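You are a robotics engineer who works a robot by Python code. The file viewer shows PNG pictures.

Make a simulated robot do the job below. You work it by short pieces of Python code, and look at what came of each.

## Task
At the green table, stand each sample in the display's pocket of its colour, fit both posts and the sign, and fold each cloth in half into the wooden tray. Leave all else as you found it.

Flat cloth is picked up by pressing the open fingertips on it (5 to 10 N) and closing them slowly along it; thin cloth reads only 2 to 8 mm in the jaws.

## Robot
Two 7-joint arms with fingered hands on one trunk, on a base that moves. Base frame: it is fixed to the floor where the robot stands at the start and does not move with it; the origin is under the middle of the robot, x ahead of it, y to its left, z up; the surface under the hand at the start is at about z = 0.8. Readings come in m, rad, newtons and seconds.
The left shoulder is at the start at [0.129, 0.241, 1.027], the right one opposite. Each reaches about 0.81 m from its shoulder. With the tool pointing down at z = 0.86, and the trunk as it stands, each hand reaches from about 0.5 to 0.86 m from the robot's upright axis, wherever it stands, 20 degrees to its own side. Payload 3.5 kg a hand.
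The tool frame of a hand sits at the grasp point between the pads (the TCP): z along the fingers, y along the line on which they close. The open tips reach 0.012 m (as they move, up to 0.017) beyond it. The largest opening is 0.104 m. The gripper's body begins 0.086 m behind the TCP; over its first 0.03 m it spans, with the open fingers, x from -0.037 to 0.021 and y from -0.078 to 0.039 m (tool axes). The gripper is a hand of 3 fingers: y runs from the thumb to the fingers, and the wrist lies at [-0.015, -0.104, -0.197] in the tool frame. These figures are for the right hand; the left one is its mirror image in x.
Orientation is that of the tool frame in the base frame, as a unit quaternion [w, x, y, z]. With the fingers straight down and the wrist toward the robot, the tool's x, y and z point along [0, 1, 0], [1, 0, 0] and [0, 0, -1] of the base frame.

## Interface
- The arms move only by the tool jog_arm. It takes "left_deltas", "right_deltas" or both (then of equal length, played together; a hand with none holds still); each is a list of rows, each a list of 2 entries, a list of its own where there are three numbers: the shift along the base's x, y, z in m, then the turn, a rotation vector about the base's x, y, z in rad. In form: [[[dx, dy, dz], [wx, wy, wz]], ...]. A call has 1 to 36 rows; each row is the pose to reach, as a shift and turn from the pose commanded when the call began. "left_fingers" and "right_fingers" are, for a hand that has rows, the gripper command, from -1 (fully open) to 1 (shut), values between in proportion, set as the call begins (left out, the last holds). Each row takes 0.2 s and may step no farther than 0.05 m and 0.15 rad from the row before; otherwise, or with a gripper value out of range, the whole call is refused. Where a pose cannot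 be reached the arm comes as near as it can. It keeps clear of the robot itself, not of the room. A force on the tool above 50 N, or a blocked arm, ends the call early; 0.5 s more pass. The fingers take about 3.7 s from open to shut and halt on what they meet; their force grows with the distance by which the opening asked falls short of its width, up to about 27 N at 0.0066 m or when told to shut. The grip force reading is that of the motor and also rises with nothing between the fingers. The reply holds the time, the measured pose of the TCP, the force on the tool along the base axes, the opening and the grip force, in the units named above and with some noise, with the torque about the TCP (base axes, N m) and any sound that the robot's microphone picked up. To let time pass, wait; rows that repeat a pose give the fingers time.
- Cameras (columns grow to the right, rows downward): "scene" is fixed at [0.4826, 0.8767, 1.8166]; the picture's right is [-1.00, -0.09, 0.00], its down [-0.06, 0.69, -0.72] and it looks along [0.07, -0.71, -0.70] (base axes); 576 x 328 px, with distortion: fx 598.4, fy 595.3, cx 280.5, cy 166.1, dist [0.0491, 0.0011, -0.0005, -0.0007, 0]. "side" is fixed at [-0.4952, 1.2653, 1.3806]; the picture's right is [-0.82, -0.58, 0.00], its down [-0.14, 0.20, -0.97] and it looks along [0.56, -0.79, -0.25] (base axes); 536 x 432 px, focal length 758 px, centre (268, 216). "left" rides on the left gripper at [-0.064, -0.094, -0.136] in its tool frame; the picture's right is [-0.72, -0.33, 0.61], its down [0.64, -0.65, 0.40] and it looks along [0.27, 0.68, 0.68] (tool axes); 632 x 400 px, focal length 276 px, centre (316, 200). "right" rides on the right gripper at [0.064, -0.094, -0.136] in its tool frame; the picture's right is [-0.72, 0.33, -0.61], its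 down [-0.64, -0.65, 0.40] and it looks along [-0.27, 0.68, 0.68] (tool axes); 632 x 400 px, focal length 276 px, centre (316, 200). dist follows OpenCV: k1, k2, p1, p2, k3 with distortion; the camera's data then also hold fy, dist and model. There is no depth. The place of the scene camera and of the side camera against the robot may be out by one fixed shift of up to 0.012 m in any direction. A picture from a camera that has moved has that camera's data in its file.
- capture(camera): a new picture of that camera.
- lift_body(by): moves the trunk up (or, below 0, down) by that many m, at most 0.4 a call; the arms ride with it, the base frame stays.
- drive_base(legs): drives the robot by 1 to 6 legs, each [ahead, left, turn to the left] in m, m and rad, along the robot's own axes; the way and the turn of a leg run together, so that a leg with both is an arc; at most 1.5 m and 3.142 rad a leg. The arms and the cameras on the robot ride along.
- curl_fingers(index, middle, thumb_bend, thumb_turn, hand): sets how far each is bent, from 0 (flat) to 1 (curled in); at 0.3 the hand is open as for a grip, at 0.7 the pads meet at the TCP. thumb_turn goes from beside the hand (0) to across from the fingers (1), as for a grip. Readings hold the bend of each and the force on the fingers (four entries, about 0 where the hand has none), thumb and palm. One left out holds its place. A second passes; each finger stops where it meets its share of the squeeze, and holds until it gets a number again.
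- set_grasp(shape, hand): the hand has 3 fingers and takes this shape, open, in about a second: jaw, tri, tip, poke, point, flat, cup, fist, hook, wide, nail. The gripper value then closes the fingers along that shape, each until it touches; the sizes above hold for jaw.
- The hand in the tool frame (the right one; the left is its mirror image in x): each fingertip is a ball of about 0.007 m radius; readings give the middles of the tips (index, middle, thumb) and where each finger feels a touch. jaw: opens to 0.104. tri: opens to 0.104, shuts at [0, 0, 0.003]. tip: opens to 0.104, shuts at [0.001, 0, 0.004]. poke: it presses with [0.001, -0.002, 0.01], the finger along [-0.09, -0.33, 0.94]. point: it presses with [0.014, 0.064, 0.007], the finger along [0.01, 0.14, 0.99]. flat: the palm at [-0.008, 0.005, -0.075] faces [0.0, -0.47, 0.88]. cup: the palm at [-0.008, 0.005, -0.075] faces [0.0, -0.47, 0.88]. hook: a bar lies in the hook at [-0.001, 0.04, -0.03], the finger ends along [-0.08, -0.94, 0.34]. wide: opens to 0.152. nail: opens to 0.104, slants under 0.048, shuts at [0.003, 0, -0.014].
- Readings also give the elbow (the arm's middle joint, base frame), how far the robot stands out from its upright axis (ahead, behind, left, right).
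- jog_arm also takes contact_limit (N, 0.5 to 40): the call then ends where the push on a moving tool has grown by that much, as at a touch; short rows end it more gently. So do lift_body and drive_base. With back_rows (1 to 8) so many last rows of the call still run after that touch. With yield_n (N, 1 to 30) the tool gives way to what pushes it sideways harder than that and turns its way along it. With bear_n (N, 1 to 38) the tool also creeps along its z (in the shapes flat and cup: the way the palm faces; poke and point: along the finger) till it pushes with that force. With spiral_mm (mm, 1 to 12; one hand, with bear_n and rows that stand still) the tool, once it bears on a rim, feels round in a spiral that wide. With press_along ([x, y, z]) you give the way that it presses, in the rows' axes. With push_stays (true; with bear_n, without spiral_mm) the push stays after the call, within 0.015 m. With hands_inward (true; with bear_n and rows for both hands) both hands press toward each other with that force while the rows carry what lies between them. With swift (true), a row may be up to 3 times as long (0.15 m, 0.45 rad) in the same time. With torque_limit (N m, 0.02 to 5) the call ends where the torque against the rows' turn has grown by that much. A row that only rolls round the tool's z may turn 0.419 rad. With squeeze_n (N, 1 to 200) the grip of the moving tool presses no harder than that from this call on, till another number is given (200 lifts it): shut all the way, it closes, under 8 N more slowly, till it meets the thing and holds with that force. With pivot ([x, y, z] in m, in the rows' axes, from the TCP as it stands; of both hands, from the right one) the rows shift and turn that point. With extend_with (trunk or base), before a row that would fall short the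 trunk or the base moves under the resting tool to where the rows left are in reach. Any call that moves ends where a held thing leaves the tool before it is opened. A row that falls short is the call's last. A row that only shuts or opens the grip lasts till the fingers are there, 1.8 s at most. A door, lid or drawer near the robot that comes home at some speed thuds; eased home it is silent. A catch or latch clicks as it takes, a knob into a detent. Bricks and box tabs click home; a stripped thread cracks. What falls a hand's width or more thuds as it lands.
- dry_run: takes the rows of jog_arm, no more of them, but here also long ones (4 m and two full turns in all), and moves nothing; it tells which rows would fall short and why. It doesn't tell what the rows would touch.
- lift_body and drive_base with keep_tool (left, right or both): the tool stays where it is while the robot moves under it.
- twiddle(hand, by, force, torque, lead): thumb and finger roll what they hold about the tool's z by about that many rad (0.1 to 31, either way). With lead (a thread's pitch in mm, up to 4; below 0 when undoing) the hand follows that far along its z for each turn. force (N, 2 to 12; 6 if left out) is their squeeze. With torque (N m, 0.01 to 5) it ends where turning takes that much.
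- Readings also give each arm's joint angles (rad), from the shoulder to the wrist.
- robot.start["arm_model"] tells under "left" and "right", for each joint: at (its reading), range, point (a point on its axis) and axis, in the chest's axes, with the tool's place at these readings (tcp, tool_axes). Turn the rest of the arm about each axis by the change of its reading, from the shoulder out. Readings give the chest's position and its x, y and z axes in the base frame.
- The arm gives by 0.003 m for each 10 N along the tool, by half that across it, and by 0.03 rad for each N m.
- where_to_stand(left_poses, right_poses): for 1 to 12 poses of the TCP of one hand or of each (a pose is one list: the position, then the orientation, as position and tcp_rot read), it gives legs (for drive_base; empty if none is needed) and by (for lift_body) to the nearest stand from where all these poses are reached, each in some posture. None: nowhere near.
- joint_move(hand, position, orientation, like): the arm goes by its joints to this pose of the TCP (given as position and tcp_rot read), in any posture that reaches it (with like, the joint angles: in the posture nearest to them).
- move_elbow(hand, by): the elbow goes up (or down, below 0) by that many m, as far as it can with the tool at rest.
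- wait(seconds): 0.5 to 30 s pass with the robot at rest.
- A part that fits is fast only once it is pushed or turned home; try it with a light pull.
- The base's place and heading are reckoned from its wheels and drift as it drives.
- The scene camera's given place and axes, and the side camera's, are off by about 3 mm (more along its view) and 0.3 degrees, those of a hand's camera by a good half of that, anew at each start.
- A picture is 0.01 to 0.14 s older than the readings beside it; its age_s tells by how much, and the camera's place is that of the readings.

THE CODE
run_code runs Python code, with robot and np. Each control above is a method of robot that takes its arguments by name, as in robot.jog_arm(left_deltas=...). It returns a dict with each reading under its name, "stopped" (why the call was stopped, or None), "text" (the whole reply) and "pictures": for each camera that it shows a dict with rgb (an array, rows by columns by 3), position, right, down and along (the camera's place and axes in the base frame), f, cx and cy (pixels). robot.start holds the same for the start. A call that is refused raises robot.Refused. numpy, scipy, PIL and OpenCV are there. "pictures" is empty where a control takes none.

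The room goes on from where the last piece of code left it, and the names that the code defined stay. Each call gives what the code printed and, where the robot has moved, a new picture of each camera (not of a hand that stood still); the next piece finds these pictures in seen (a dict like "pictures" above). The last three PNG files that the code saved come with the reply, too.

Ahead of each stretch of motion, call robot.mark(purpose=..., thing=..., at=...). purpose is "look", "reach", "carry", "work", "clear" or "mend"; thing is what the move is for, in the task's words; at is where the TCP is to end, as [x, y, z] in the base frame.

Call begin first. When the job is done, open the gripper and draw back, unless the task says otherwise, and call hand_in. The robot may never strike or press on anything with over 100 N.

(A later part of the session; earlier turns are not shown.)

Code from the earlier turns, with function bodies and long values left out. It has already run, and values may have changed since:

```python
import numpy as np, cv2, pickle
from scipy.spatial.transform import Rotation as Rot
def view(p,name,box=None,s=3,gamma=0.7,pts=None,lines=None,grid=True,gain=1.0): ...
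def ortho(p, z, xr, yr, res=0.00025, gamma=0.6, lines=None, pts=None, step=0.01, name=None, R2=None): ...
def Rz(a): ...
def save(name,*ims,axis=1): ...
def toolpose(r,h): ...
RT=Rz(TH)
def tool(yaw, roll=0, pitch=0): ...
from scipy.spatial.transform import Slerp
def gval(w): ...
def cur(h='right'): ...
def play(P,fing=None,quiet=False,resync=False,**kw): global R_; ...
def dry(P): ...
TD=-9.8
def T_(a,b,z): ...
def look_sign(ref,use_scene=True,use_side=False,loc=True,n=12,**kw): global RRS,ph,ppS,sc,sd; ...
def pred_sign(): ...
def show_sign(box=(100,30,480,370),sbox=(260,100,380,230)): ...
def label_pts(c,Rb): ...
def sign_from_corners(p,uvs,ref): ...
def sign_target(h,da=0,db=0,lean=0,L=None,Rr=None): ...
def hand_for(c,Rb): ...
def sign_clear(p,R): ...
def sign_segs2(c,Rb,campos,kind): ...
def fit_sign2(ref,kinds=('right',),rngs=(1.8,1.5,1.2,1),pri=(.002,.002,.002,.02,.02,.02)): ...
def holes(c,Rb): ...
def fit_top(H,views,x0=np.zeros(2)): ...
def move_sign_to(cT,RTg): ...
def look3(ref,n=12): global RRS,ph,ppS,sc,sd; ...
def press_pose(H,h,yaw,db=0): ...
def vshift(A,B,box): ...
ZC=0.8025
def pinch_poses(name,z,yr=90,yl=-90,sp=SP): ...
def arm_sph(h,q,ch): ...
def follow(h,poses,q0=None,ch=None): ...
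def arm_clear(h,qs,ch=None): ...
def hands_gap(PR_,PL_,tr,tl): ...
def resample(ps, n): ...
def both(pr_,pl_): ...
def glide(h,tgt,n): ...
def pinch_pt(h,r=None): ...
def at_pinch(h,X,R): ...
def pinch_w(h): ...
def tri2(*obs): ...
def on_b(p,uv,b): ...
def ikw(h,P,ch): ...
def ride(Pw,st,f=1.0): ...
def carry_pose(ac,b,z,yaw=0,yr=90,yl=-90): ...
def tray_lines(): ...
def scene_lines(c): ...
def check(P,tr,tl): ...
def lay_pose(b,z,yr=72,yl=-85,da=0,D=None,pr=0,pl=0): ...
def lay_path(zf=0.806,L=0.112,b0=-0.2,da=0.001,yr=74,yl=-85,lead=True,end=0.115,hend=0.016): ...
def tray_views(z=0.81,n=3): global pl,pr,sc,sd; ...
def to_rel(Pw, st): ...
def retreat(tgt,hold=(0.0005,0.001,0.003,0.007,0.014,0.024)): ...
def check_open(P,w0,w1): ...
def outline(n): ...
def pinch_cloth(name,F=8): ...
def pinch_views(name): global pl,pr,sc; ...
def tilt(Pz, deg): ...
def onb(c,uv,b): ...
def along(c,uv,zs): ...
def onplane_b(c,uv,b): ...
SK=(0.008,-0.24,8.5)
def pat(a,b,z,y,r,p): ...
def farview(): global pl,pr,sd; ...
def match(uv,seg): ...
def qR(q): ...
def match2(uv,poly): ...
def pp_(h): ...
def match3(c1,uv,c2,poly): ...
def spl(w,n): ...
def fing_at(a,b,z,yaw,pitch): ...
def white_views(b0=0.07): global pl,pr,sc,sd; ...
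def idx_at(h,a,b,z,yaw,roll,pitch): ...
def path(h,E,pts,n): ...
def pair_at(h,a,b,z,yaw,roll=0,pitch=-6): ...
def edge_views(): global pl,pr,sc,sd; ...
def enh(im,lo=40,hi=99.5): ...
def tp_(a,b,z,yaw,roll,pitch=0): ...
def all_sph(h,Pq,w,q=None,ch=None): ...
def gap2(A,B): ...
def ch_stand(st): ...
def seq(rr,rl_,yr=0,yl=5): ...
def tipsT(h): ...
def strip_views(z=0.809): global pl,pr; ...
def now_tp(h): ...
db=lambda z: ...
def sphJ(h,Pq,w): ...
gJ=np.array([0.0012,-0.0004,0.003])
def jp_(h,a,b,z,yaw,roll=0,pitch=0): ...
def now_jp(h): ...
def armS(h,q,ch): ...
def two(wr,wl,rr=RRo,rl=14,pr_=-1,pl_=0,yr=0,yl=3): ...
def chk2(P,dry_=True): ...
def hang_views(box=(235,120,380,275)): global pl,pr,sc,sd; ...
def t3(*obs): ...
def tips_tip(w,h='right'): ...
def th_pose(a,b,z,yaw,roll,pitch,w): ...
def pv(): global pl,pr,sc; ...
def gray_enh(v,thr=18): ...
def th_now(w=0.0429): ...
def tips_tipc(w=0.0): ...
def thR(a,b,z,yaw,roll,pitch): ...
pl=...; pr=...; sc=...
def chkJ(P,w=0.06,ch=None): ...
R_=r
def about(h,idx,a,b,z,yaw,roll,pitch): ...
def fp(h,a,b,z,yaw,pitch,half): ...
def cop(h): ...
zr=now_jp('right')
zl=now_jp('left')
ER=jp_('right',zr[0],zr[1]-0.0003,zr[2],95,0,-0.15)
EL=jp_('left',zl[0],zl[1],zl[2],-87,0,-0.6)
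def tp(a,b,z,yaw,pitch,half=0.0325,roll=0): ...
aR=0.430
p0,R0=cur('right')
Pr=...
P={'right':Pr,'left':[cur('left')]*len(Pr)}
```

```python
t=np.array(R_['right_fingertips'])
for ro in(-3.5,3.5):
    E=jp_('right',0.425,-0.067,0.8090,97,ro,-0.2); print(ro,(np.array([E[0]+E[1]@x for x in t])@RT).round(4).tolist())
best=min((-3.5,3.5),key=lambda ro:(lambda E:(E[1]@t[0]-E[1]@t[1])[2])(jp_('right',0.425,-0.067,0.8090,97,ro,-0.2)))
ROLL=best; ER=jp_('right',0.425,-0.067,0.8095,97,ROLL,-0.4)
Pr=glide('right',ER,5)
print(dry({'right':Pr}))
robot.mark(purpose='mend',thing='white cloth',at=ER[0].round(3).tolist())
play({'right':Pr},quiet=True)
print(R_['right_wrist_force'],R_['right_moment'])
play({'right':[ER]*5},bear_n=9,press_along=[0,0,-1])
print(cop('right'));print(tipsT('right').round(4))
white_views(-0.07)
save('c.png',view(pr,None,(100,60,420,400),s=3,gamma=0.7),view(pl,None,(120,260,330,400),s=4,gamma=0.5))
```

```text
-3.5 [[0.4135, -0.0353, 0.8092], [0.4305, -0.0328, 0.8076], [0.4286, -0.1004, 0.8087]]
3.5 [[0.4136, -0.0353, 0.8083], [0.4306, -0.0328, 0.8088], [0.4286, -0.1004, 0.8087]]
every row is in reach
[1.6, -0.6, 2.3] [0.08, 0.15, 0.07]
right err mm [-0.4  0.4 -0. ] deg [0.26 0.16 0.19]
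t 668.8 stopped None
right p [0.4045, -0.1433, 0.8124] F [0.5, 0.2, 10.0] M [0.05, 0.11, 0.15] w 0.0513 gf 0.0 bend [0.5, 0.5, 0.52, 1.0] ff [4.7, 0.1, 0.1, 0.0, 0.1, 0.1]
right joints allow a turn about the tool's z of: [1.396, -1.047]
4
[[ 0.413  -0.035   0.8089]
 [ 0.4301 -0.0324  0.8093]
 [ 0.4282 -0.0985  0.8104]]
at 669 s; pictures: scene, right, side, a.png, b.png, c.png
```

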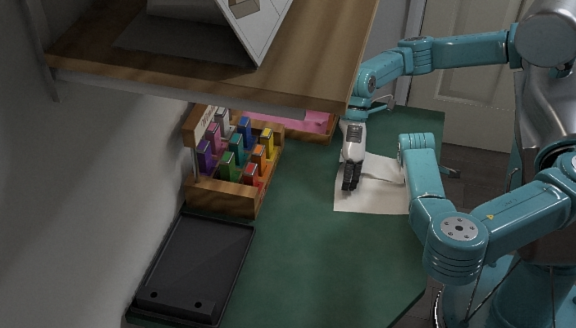

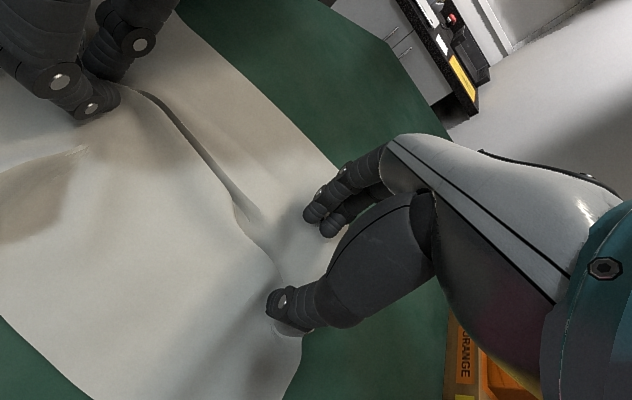

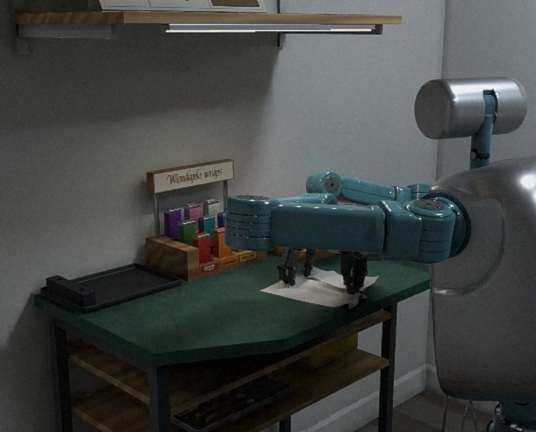

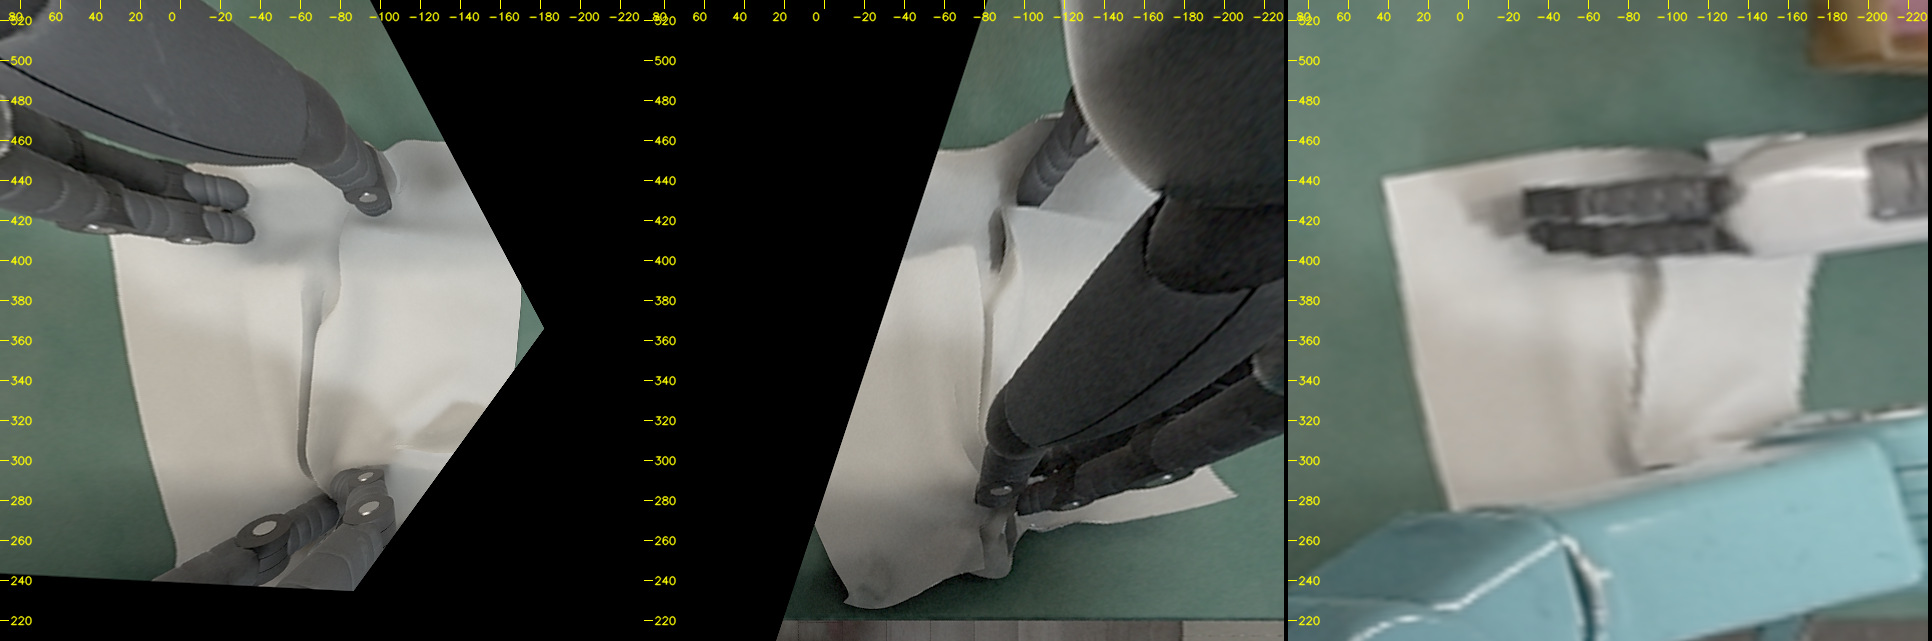

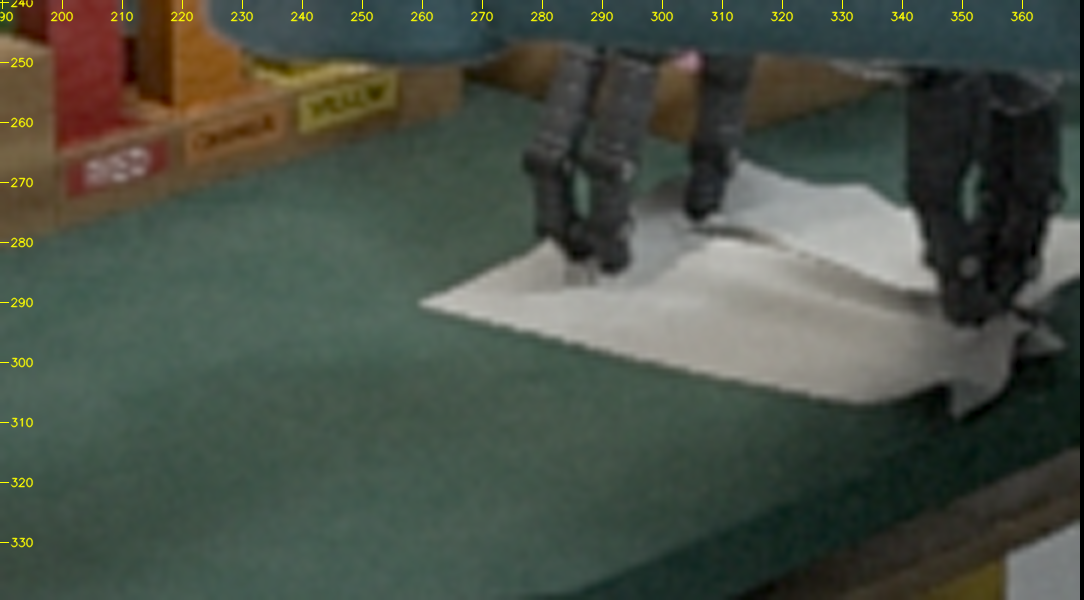

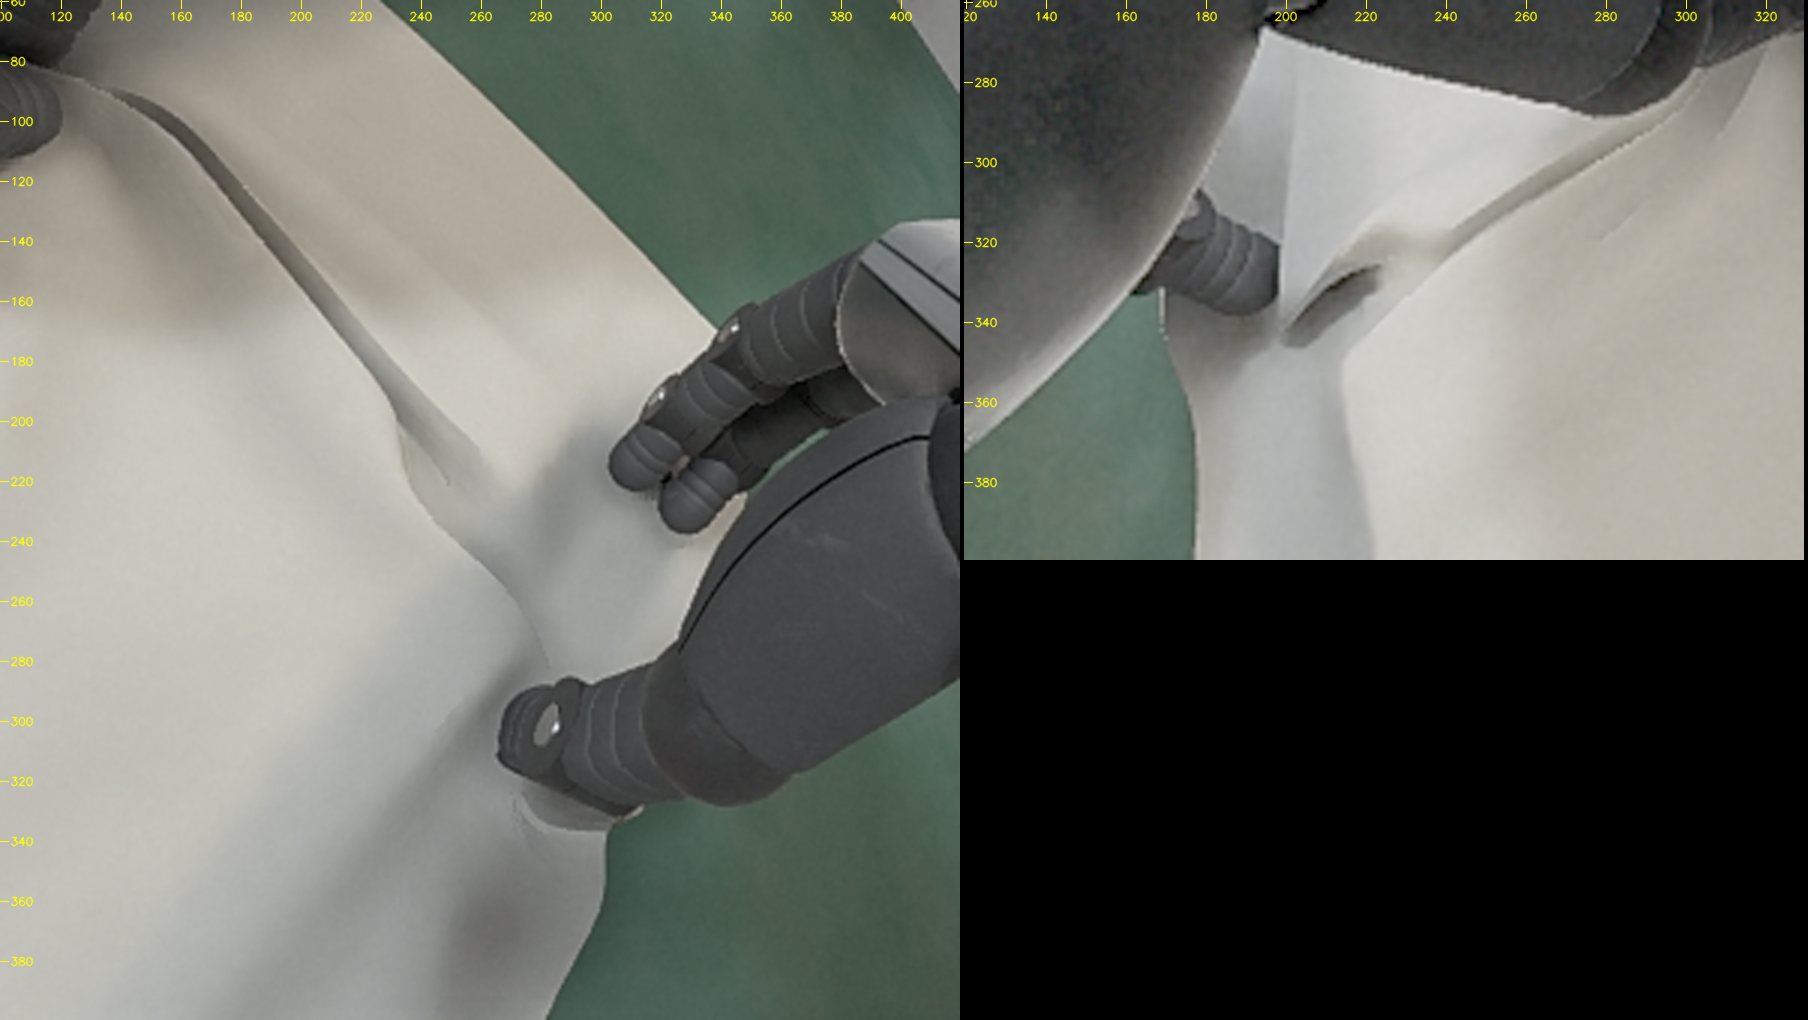

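```python
ER=cur('right')
robot.mark(purpose='mend',thing='white cloth',at=ER[0].round(3).tolist())
play({'right':[ER]*16},{'right':1},bear_n=8,press_along=[0,0,-1],squeeze_n=15)
print(tipsT('right').round(4)); print(R_['left_grip_width'],R_['left_grip_force'],R_['left_wrist_force'])
white_views(-0.07)
save('c.png',view(pr,None,(100,60,420,400),s=3,gamma=0.7),view(pl,None,(120,260,330,400),s=4,gamma=0.5))
```

```text
right err mm [ 1.   0.9 -0.1] deg [-0.11 -0.11 -0.23]
t 675.4 stopped None
right p [0.4055, -0.1424, 0.8123] F [1.5, 1.6, 7.9] M [-0.17, 0.03, 0.03] w 0.0 gf 15.5 bend [0.71, 0.72, 0.63, 1.0] ff [0.0, 0.0, 0.1, 0.0, 0.1, 0.0]
right joints allow a turn about the tool's z of: [1.396, -1.047]
[[ 0.4139 -0.0677  0.8093]
 [ 0.4346 -0.0651  0.8088]
 [ 0.425  -0.0801  0.8093]]
0.0048 15.6 [-0.5, -1.1, 2.8]
at 675 s; pictures: scene, right, side, a.png, b.png, c.png
```

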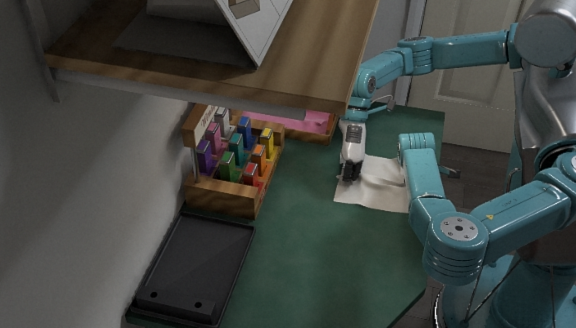

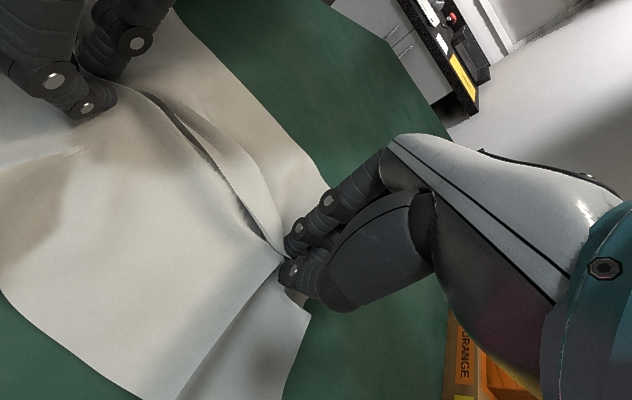

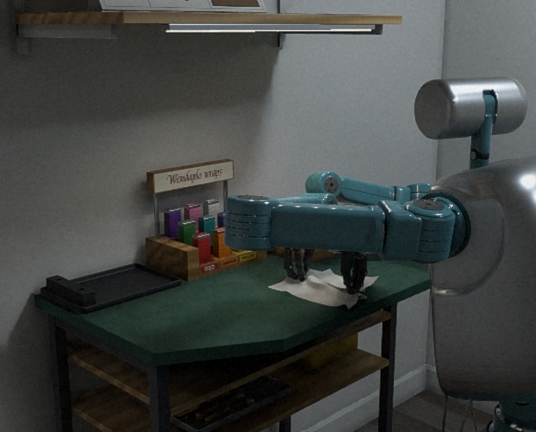

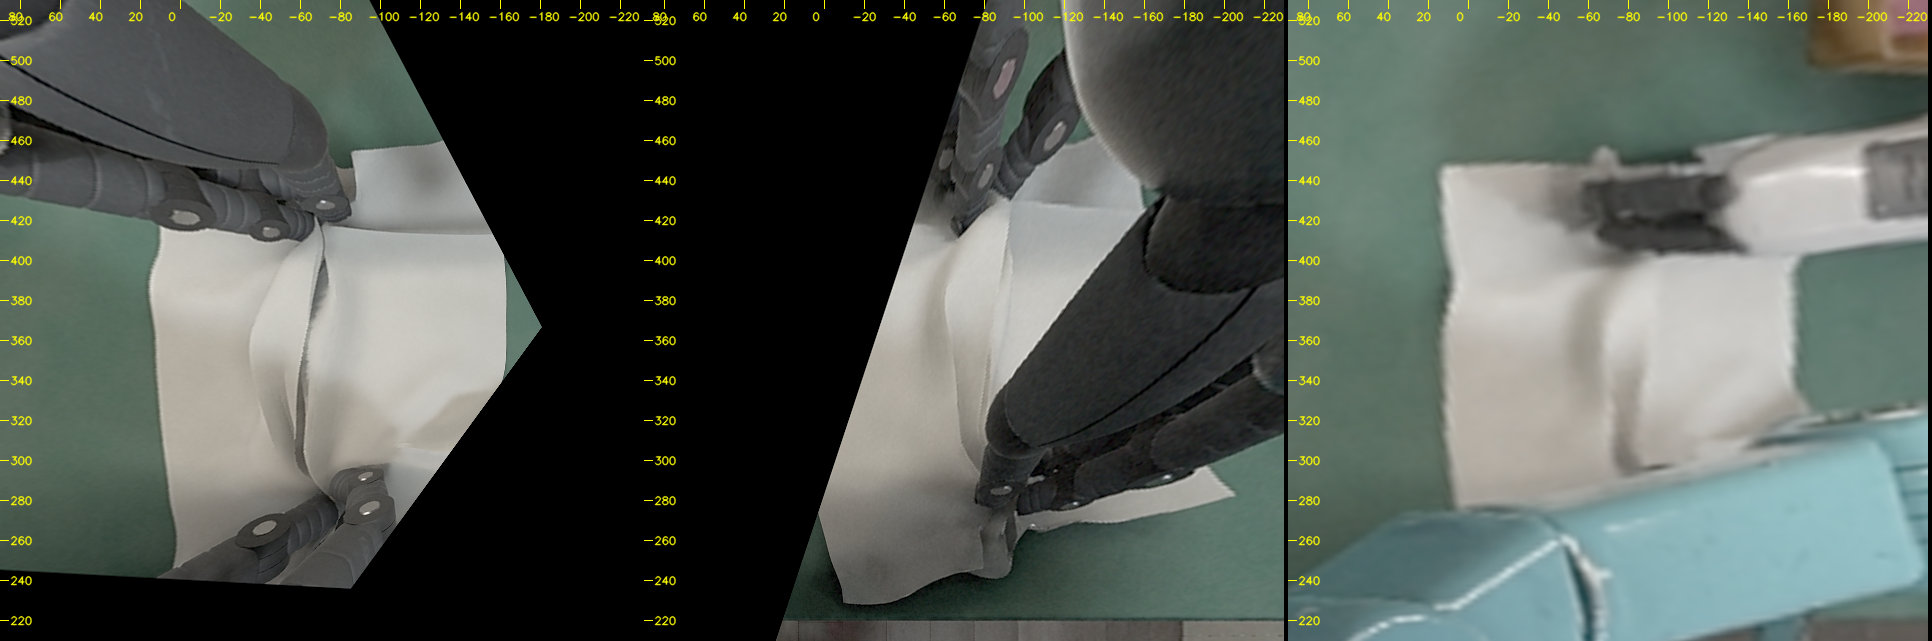

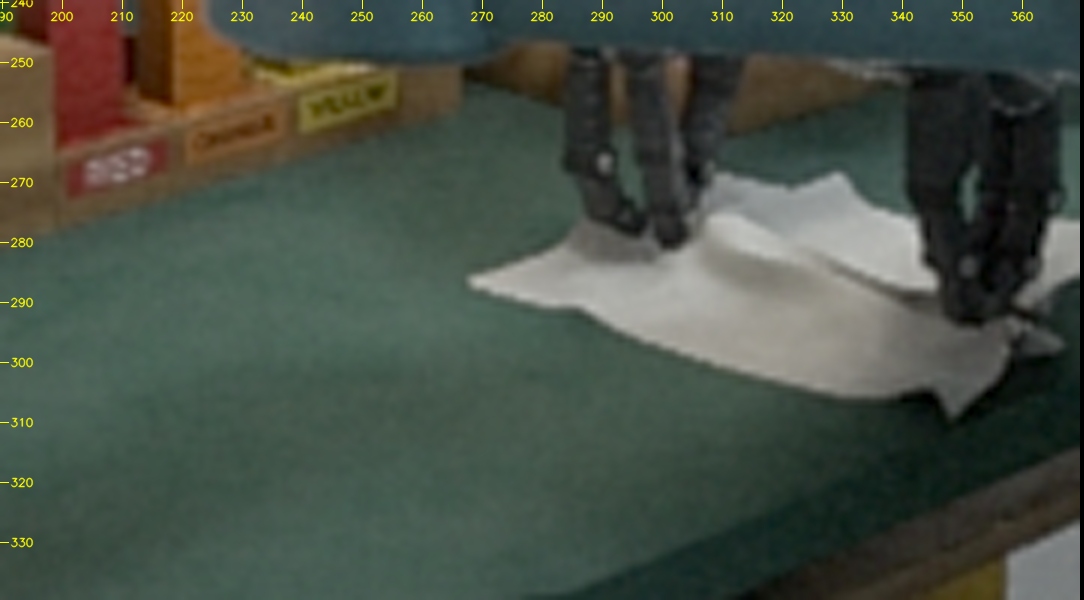

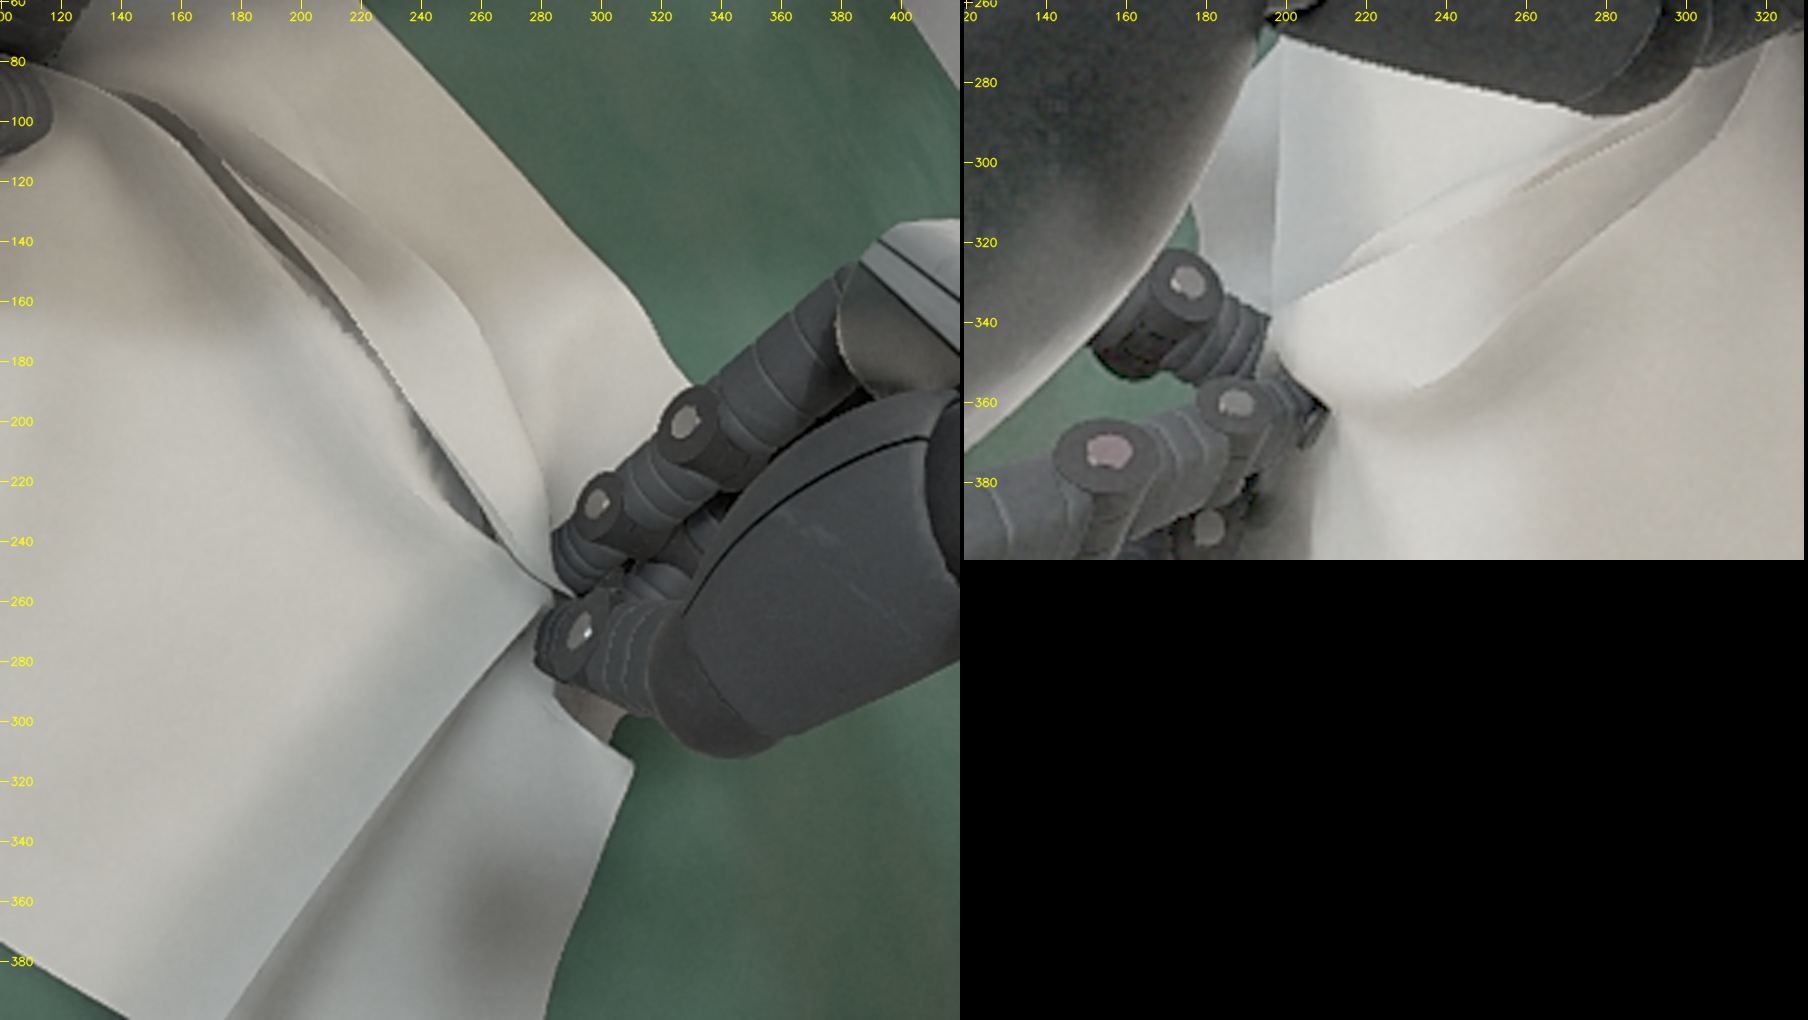

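```python
G_={h:pinch_pt(h) for h in('right','left')}
print(G_, pinch_w('right')@RT, pinch_w('left')@RT)
P={}
for h,da in(('right',-0.003),('left',0.003)):
    p0,R0=cur(h); P[h]=[(p0+T_(da*min(1,z/0.03),0,z),R0) for z in(0.001,0.003,0.007,0.013,0.021,0.029,0.036,0.041,0.043)]
robot.mark(purpose='carry',thing='white cloth',at=P['right'][-1][0].round(3).tolist())
play(P,resync=True)
print(tipsT('right').round(4)); print(tipsT('left').round(4))
white_views(-0.07)
save('c.png',view(pr,None,(0,0,420,400),s=2.4,gamma=0.7),view(pl,None,(120,100,520,400),s=2.4,gamma=0.5))
```

```text
{'right': array([ 0.0004, -0.0079,  0.0031]), 'left': array([0.0009, 0.0061, 0.002 ])} [ 0.4247 -0.0732  0.8092] [ 0.2816 -0.0847  0.8119]
right err mm [-0.2 -1.3 -4.3] deg [ 0.01  0.23 -0.  ]
left err mm [-0.5  0.7 -0.7] deg [-0.   -0.    0.11]
t 677.6 stopped None
right p [0.4023, -0.1432, 0.851] F [0.4, 0.4, 0.6] M [-0.08, 0.04, -0.01] w 0.0 gf 15.1 bend [0.71, 0.72, 0.63, 1.0] ff [0.1, 0.1, 0.0, 0.1, 0.0, 0.0]
left p [0.2643, -0.1306, 0.8562] F [-0.4, -0.5, 0.3] M [0.06, -0.04, 0.02] w 0.0045 gf 14.7 bend [0.66, 0.68, 0.7, 1.0] ff [0.0, 0.0, 0.0, 0.1, 0.0, 0.0]
left joints allow a turn about the tool's z of: [1.571, -0.524] | right joints allow a turn about the tool's z of: [1.396, -1.047]
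[[ 0.4131 -0.0691  0.8481]
 [ 0.4316 -0.0665  0.8475]
 [ 0.422  -0.0814  0.848 ]]
[[ 0.2777 -0.0915  0.8526]
 [ 0.2941 -0.0871  0.8519]
 [ 0.2822 -0.0784  0.8557]]
at 678 s; pictures: scene, right, left, side, a.png, b.png, c.png
```

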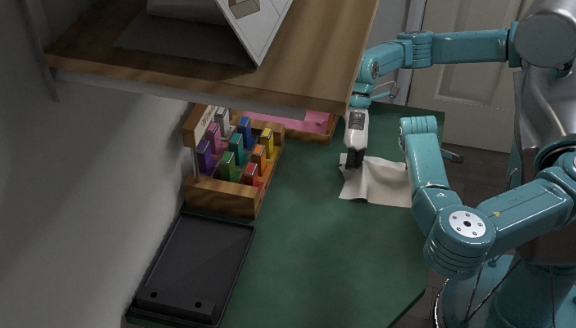

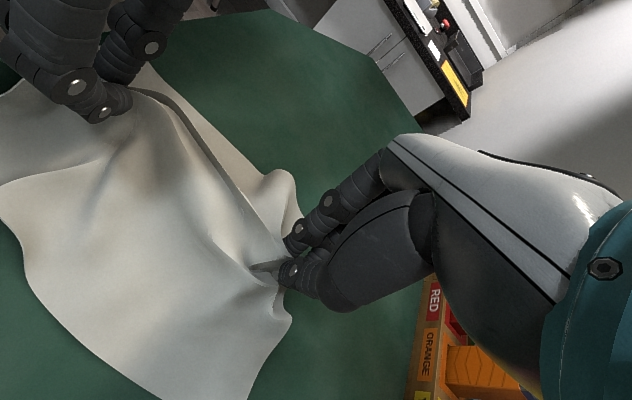

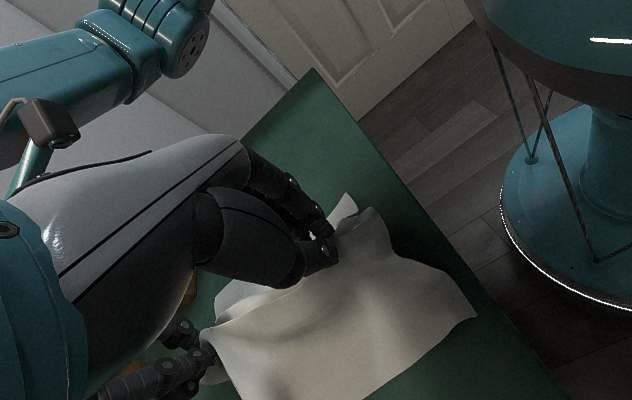

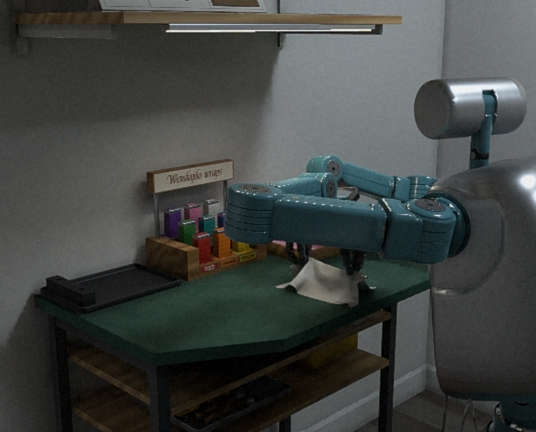

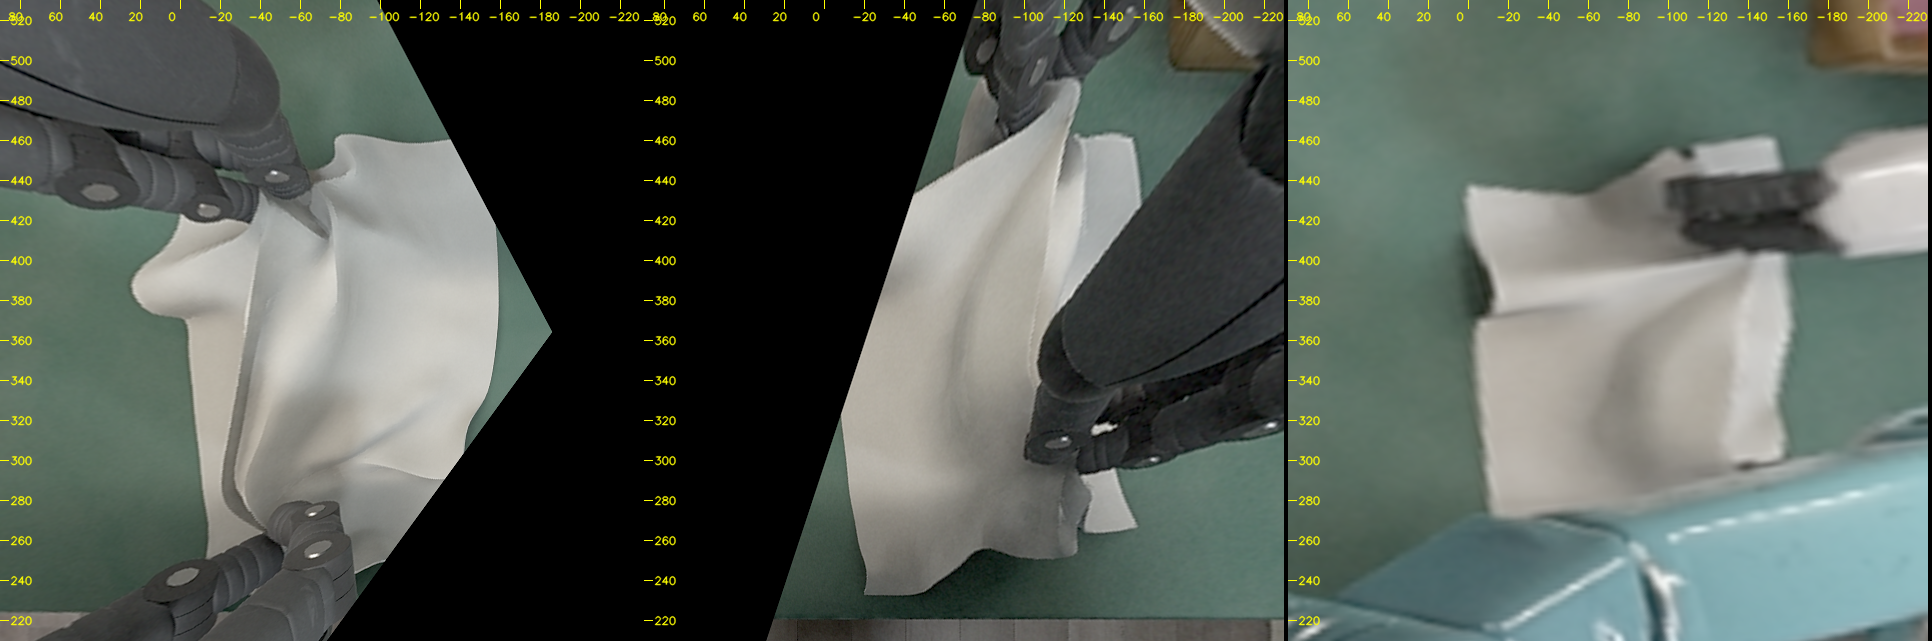

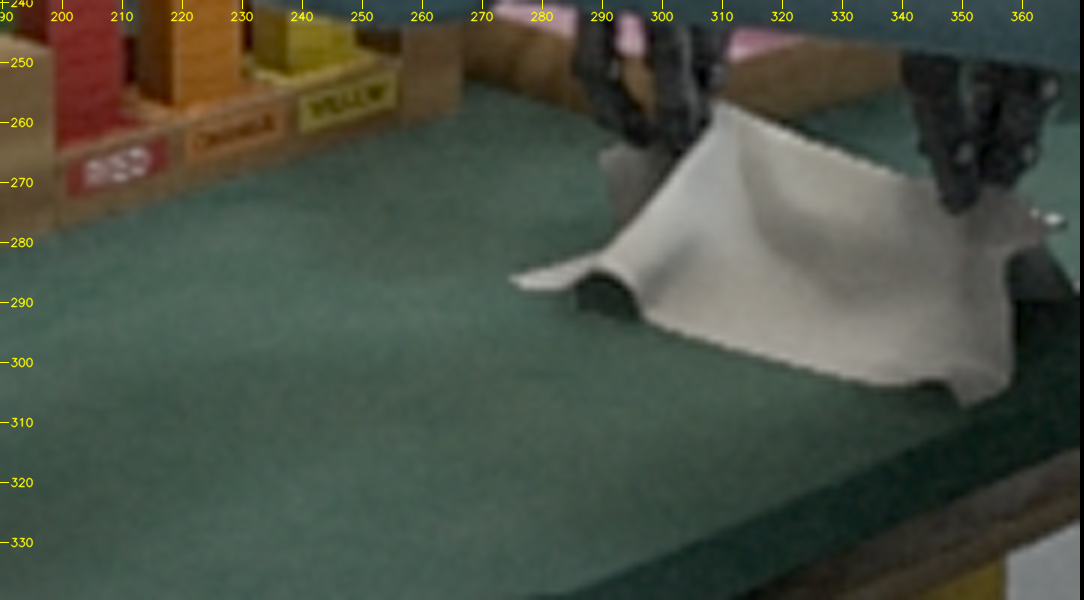

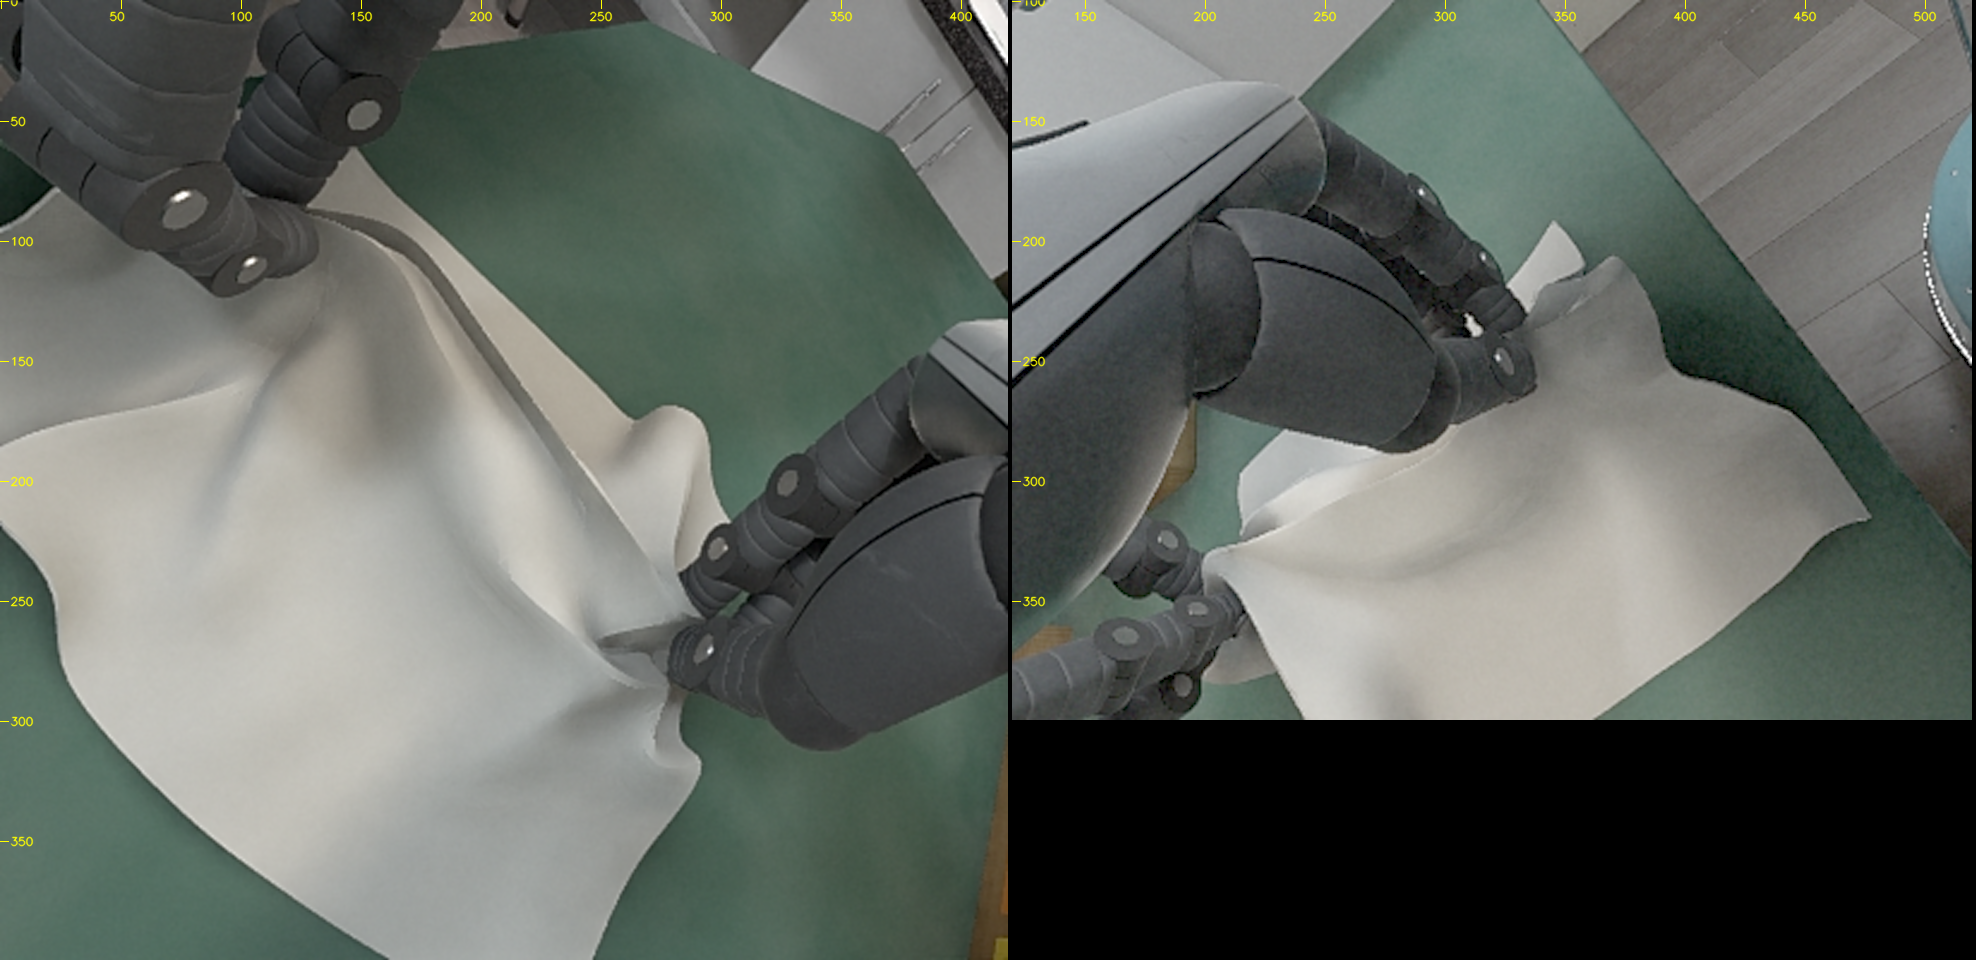

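```python
G_={h:pinch_pt(h) for h in('right','left')}
Xr,Xl=pinch_w('right')@RT,pinch_w('left')@RT; Dp=float(np.linalg.norm((Xr-Xl)[:2])); print(Xr,Xl,Dp)
Dp=0.138
def cpath(c1,yaw1,n,yr=90,yl=-88,pr1=0,pl1=0,zlead=True,roll=0):
    Xr,Xl=pinch_w('right')@RT,pinch_w('left')@RT; c0=(Xr+Xl)/2; d0=Xr-Xl; d1=Rz(np.radians(yaw1))@np.array([Dp,0,0])
    Sr=Slerp([0,1],Rot.from_matrix([cur('right')[1],tool(TD+yaw1+yr,roll,pr1)])); Sl_=Slerp([0,1],Rot.from_matrix([cur('left')[1],tool(TD+yaw1+yl,0,pl1)]))
    P={'right':[],'left':[]}
    for x in np.linspace(0,1,n+1)[1:]:
        s=x*x*(3-2*x); sx=s**2.5 if zlead else s; c=c0+(np.array(c1)-c0)*[sx,sx,s]; d=d0+(d1-d0)*s; d=d/np.linalg.norm(d)*(np.linalg.norm(d0)+(Dp-np.linalg.norm(d0))*s)
        P['right'].append(at_pinch('right',T_(*(c+d/2)),Sr(s).as_matrix())); P['left'].append(at_pinch('left',T_(*(c-d/2)),Sl_(s).as_matrix()))
    return P
P=cpath((0.385,-0.105,0.985),0,14)
ok=chkJ(P,0.005)
for h in P: print(h,(ride(P[h][-1],SK)[0]@RT).round(3))
if ok:
    robot.mark(purpose='carry',thing='white cloth',at=P['right'][-1][0].round(3).tolist())
    play(P,resync=True)
    hang_views((270,160,390,300))
    save('c.png',view(pr,None,(0,0,420,400),s=2.4,gamma=0.7),view(pl,None,(120,100,520,400),s=2.4,gamma=0.5))
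```

```text
[ 0.4222 -0.0746  0.8479] [ 0.2841 -0.0839  0.854 ] 0.1384581620181094
gap 76 ik 0.0001 0.0001 [ 1.9   0.11 -1.    1.21  1.64 -1.52 -0.4 ] [ 2.27  0.72 -1.48  2.    2.16 -1.13 -0.28] (106, 'table', 0) (125, 'shelf', 13)
((98.6, 'trayF', 'thumb1'), 0) ((129.9, 'shelf', 'flange'), 13)
every row is in reach
right [ 0.562 -0.109  0.988]
left [ 0.423 -0.124  0.987]
right err mm [-0.1 -0.1 -0.5] deg [-0.11  0.01  0.28]
left err mm [ 0.2  0.  -0.8] deg [ 0.23 -0.02  0.01]
t 681.1 stopped None
right p [0.4294, -0.1788, 0.9876] F [0.7, -0.6, -0.5] M [0.1, 0.08, 0.04] w 0.0 gf 15.3 bend [0.71, 0.72, 0.63, 1.0] ff [0.0, 0.0, 0.0, 0.0, 0.0, 0.0]
left p [0.2924, -0.1569, 0.9864] F [-0.4, -0.2, 0.3] M [0.04, -0.05, 0.04] w 0.0045 gf 14.9 bend [0.66, 0.68, 0.7, 1.0] ff [0.0, 0.0, 0.0, 0.0, 0.0, 0.0]
left joints allow a turn about the tool's z of: [1.745, -3.491] | right joints allow a turn about the tool's z of: [1.222, -0.698]
at 682 s; pictures: scene, right, left, side, a.png, b.png, c.png
```

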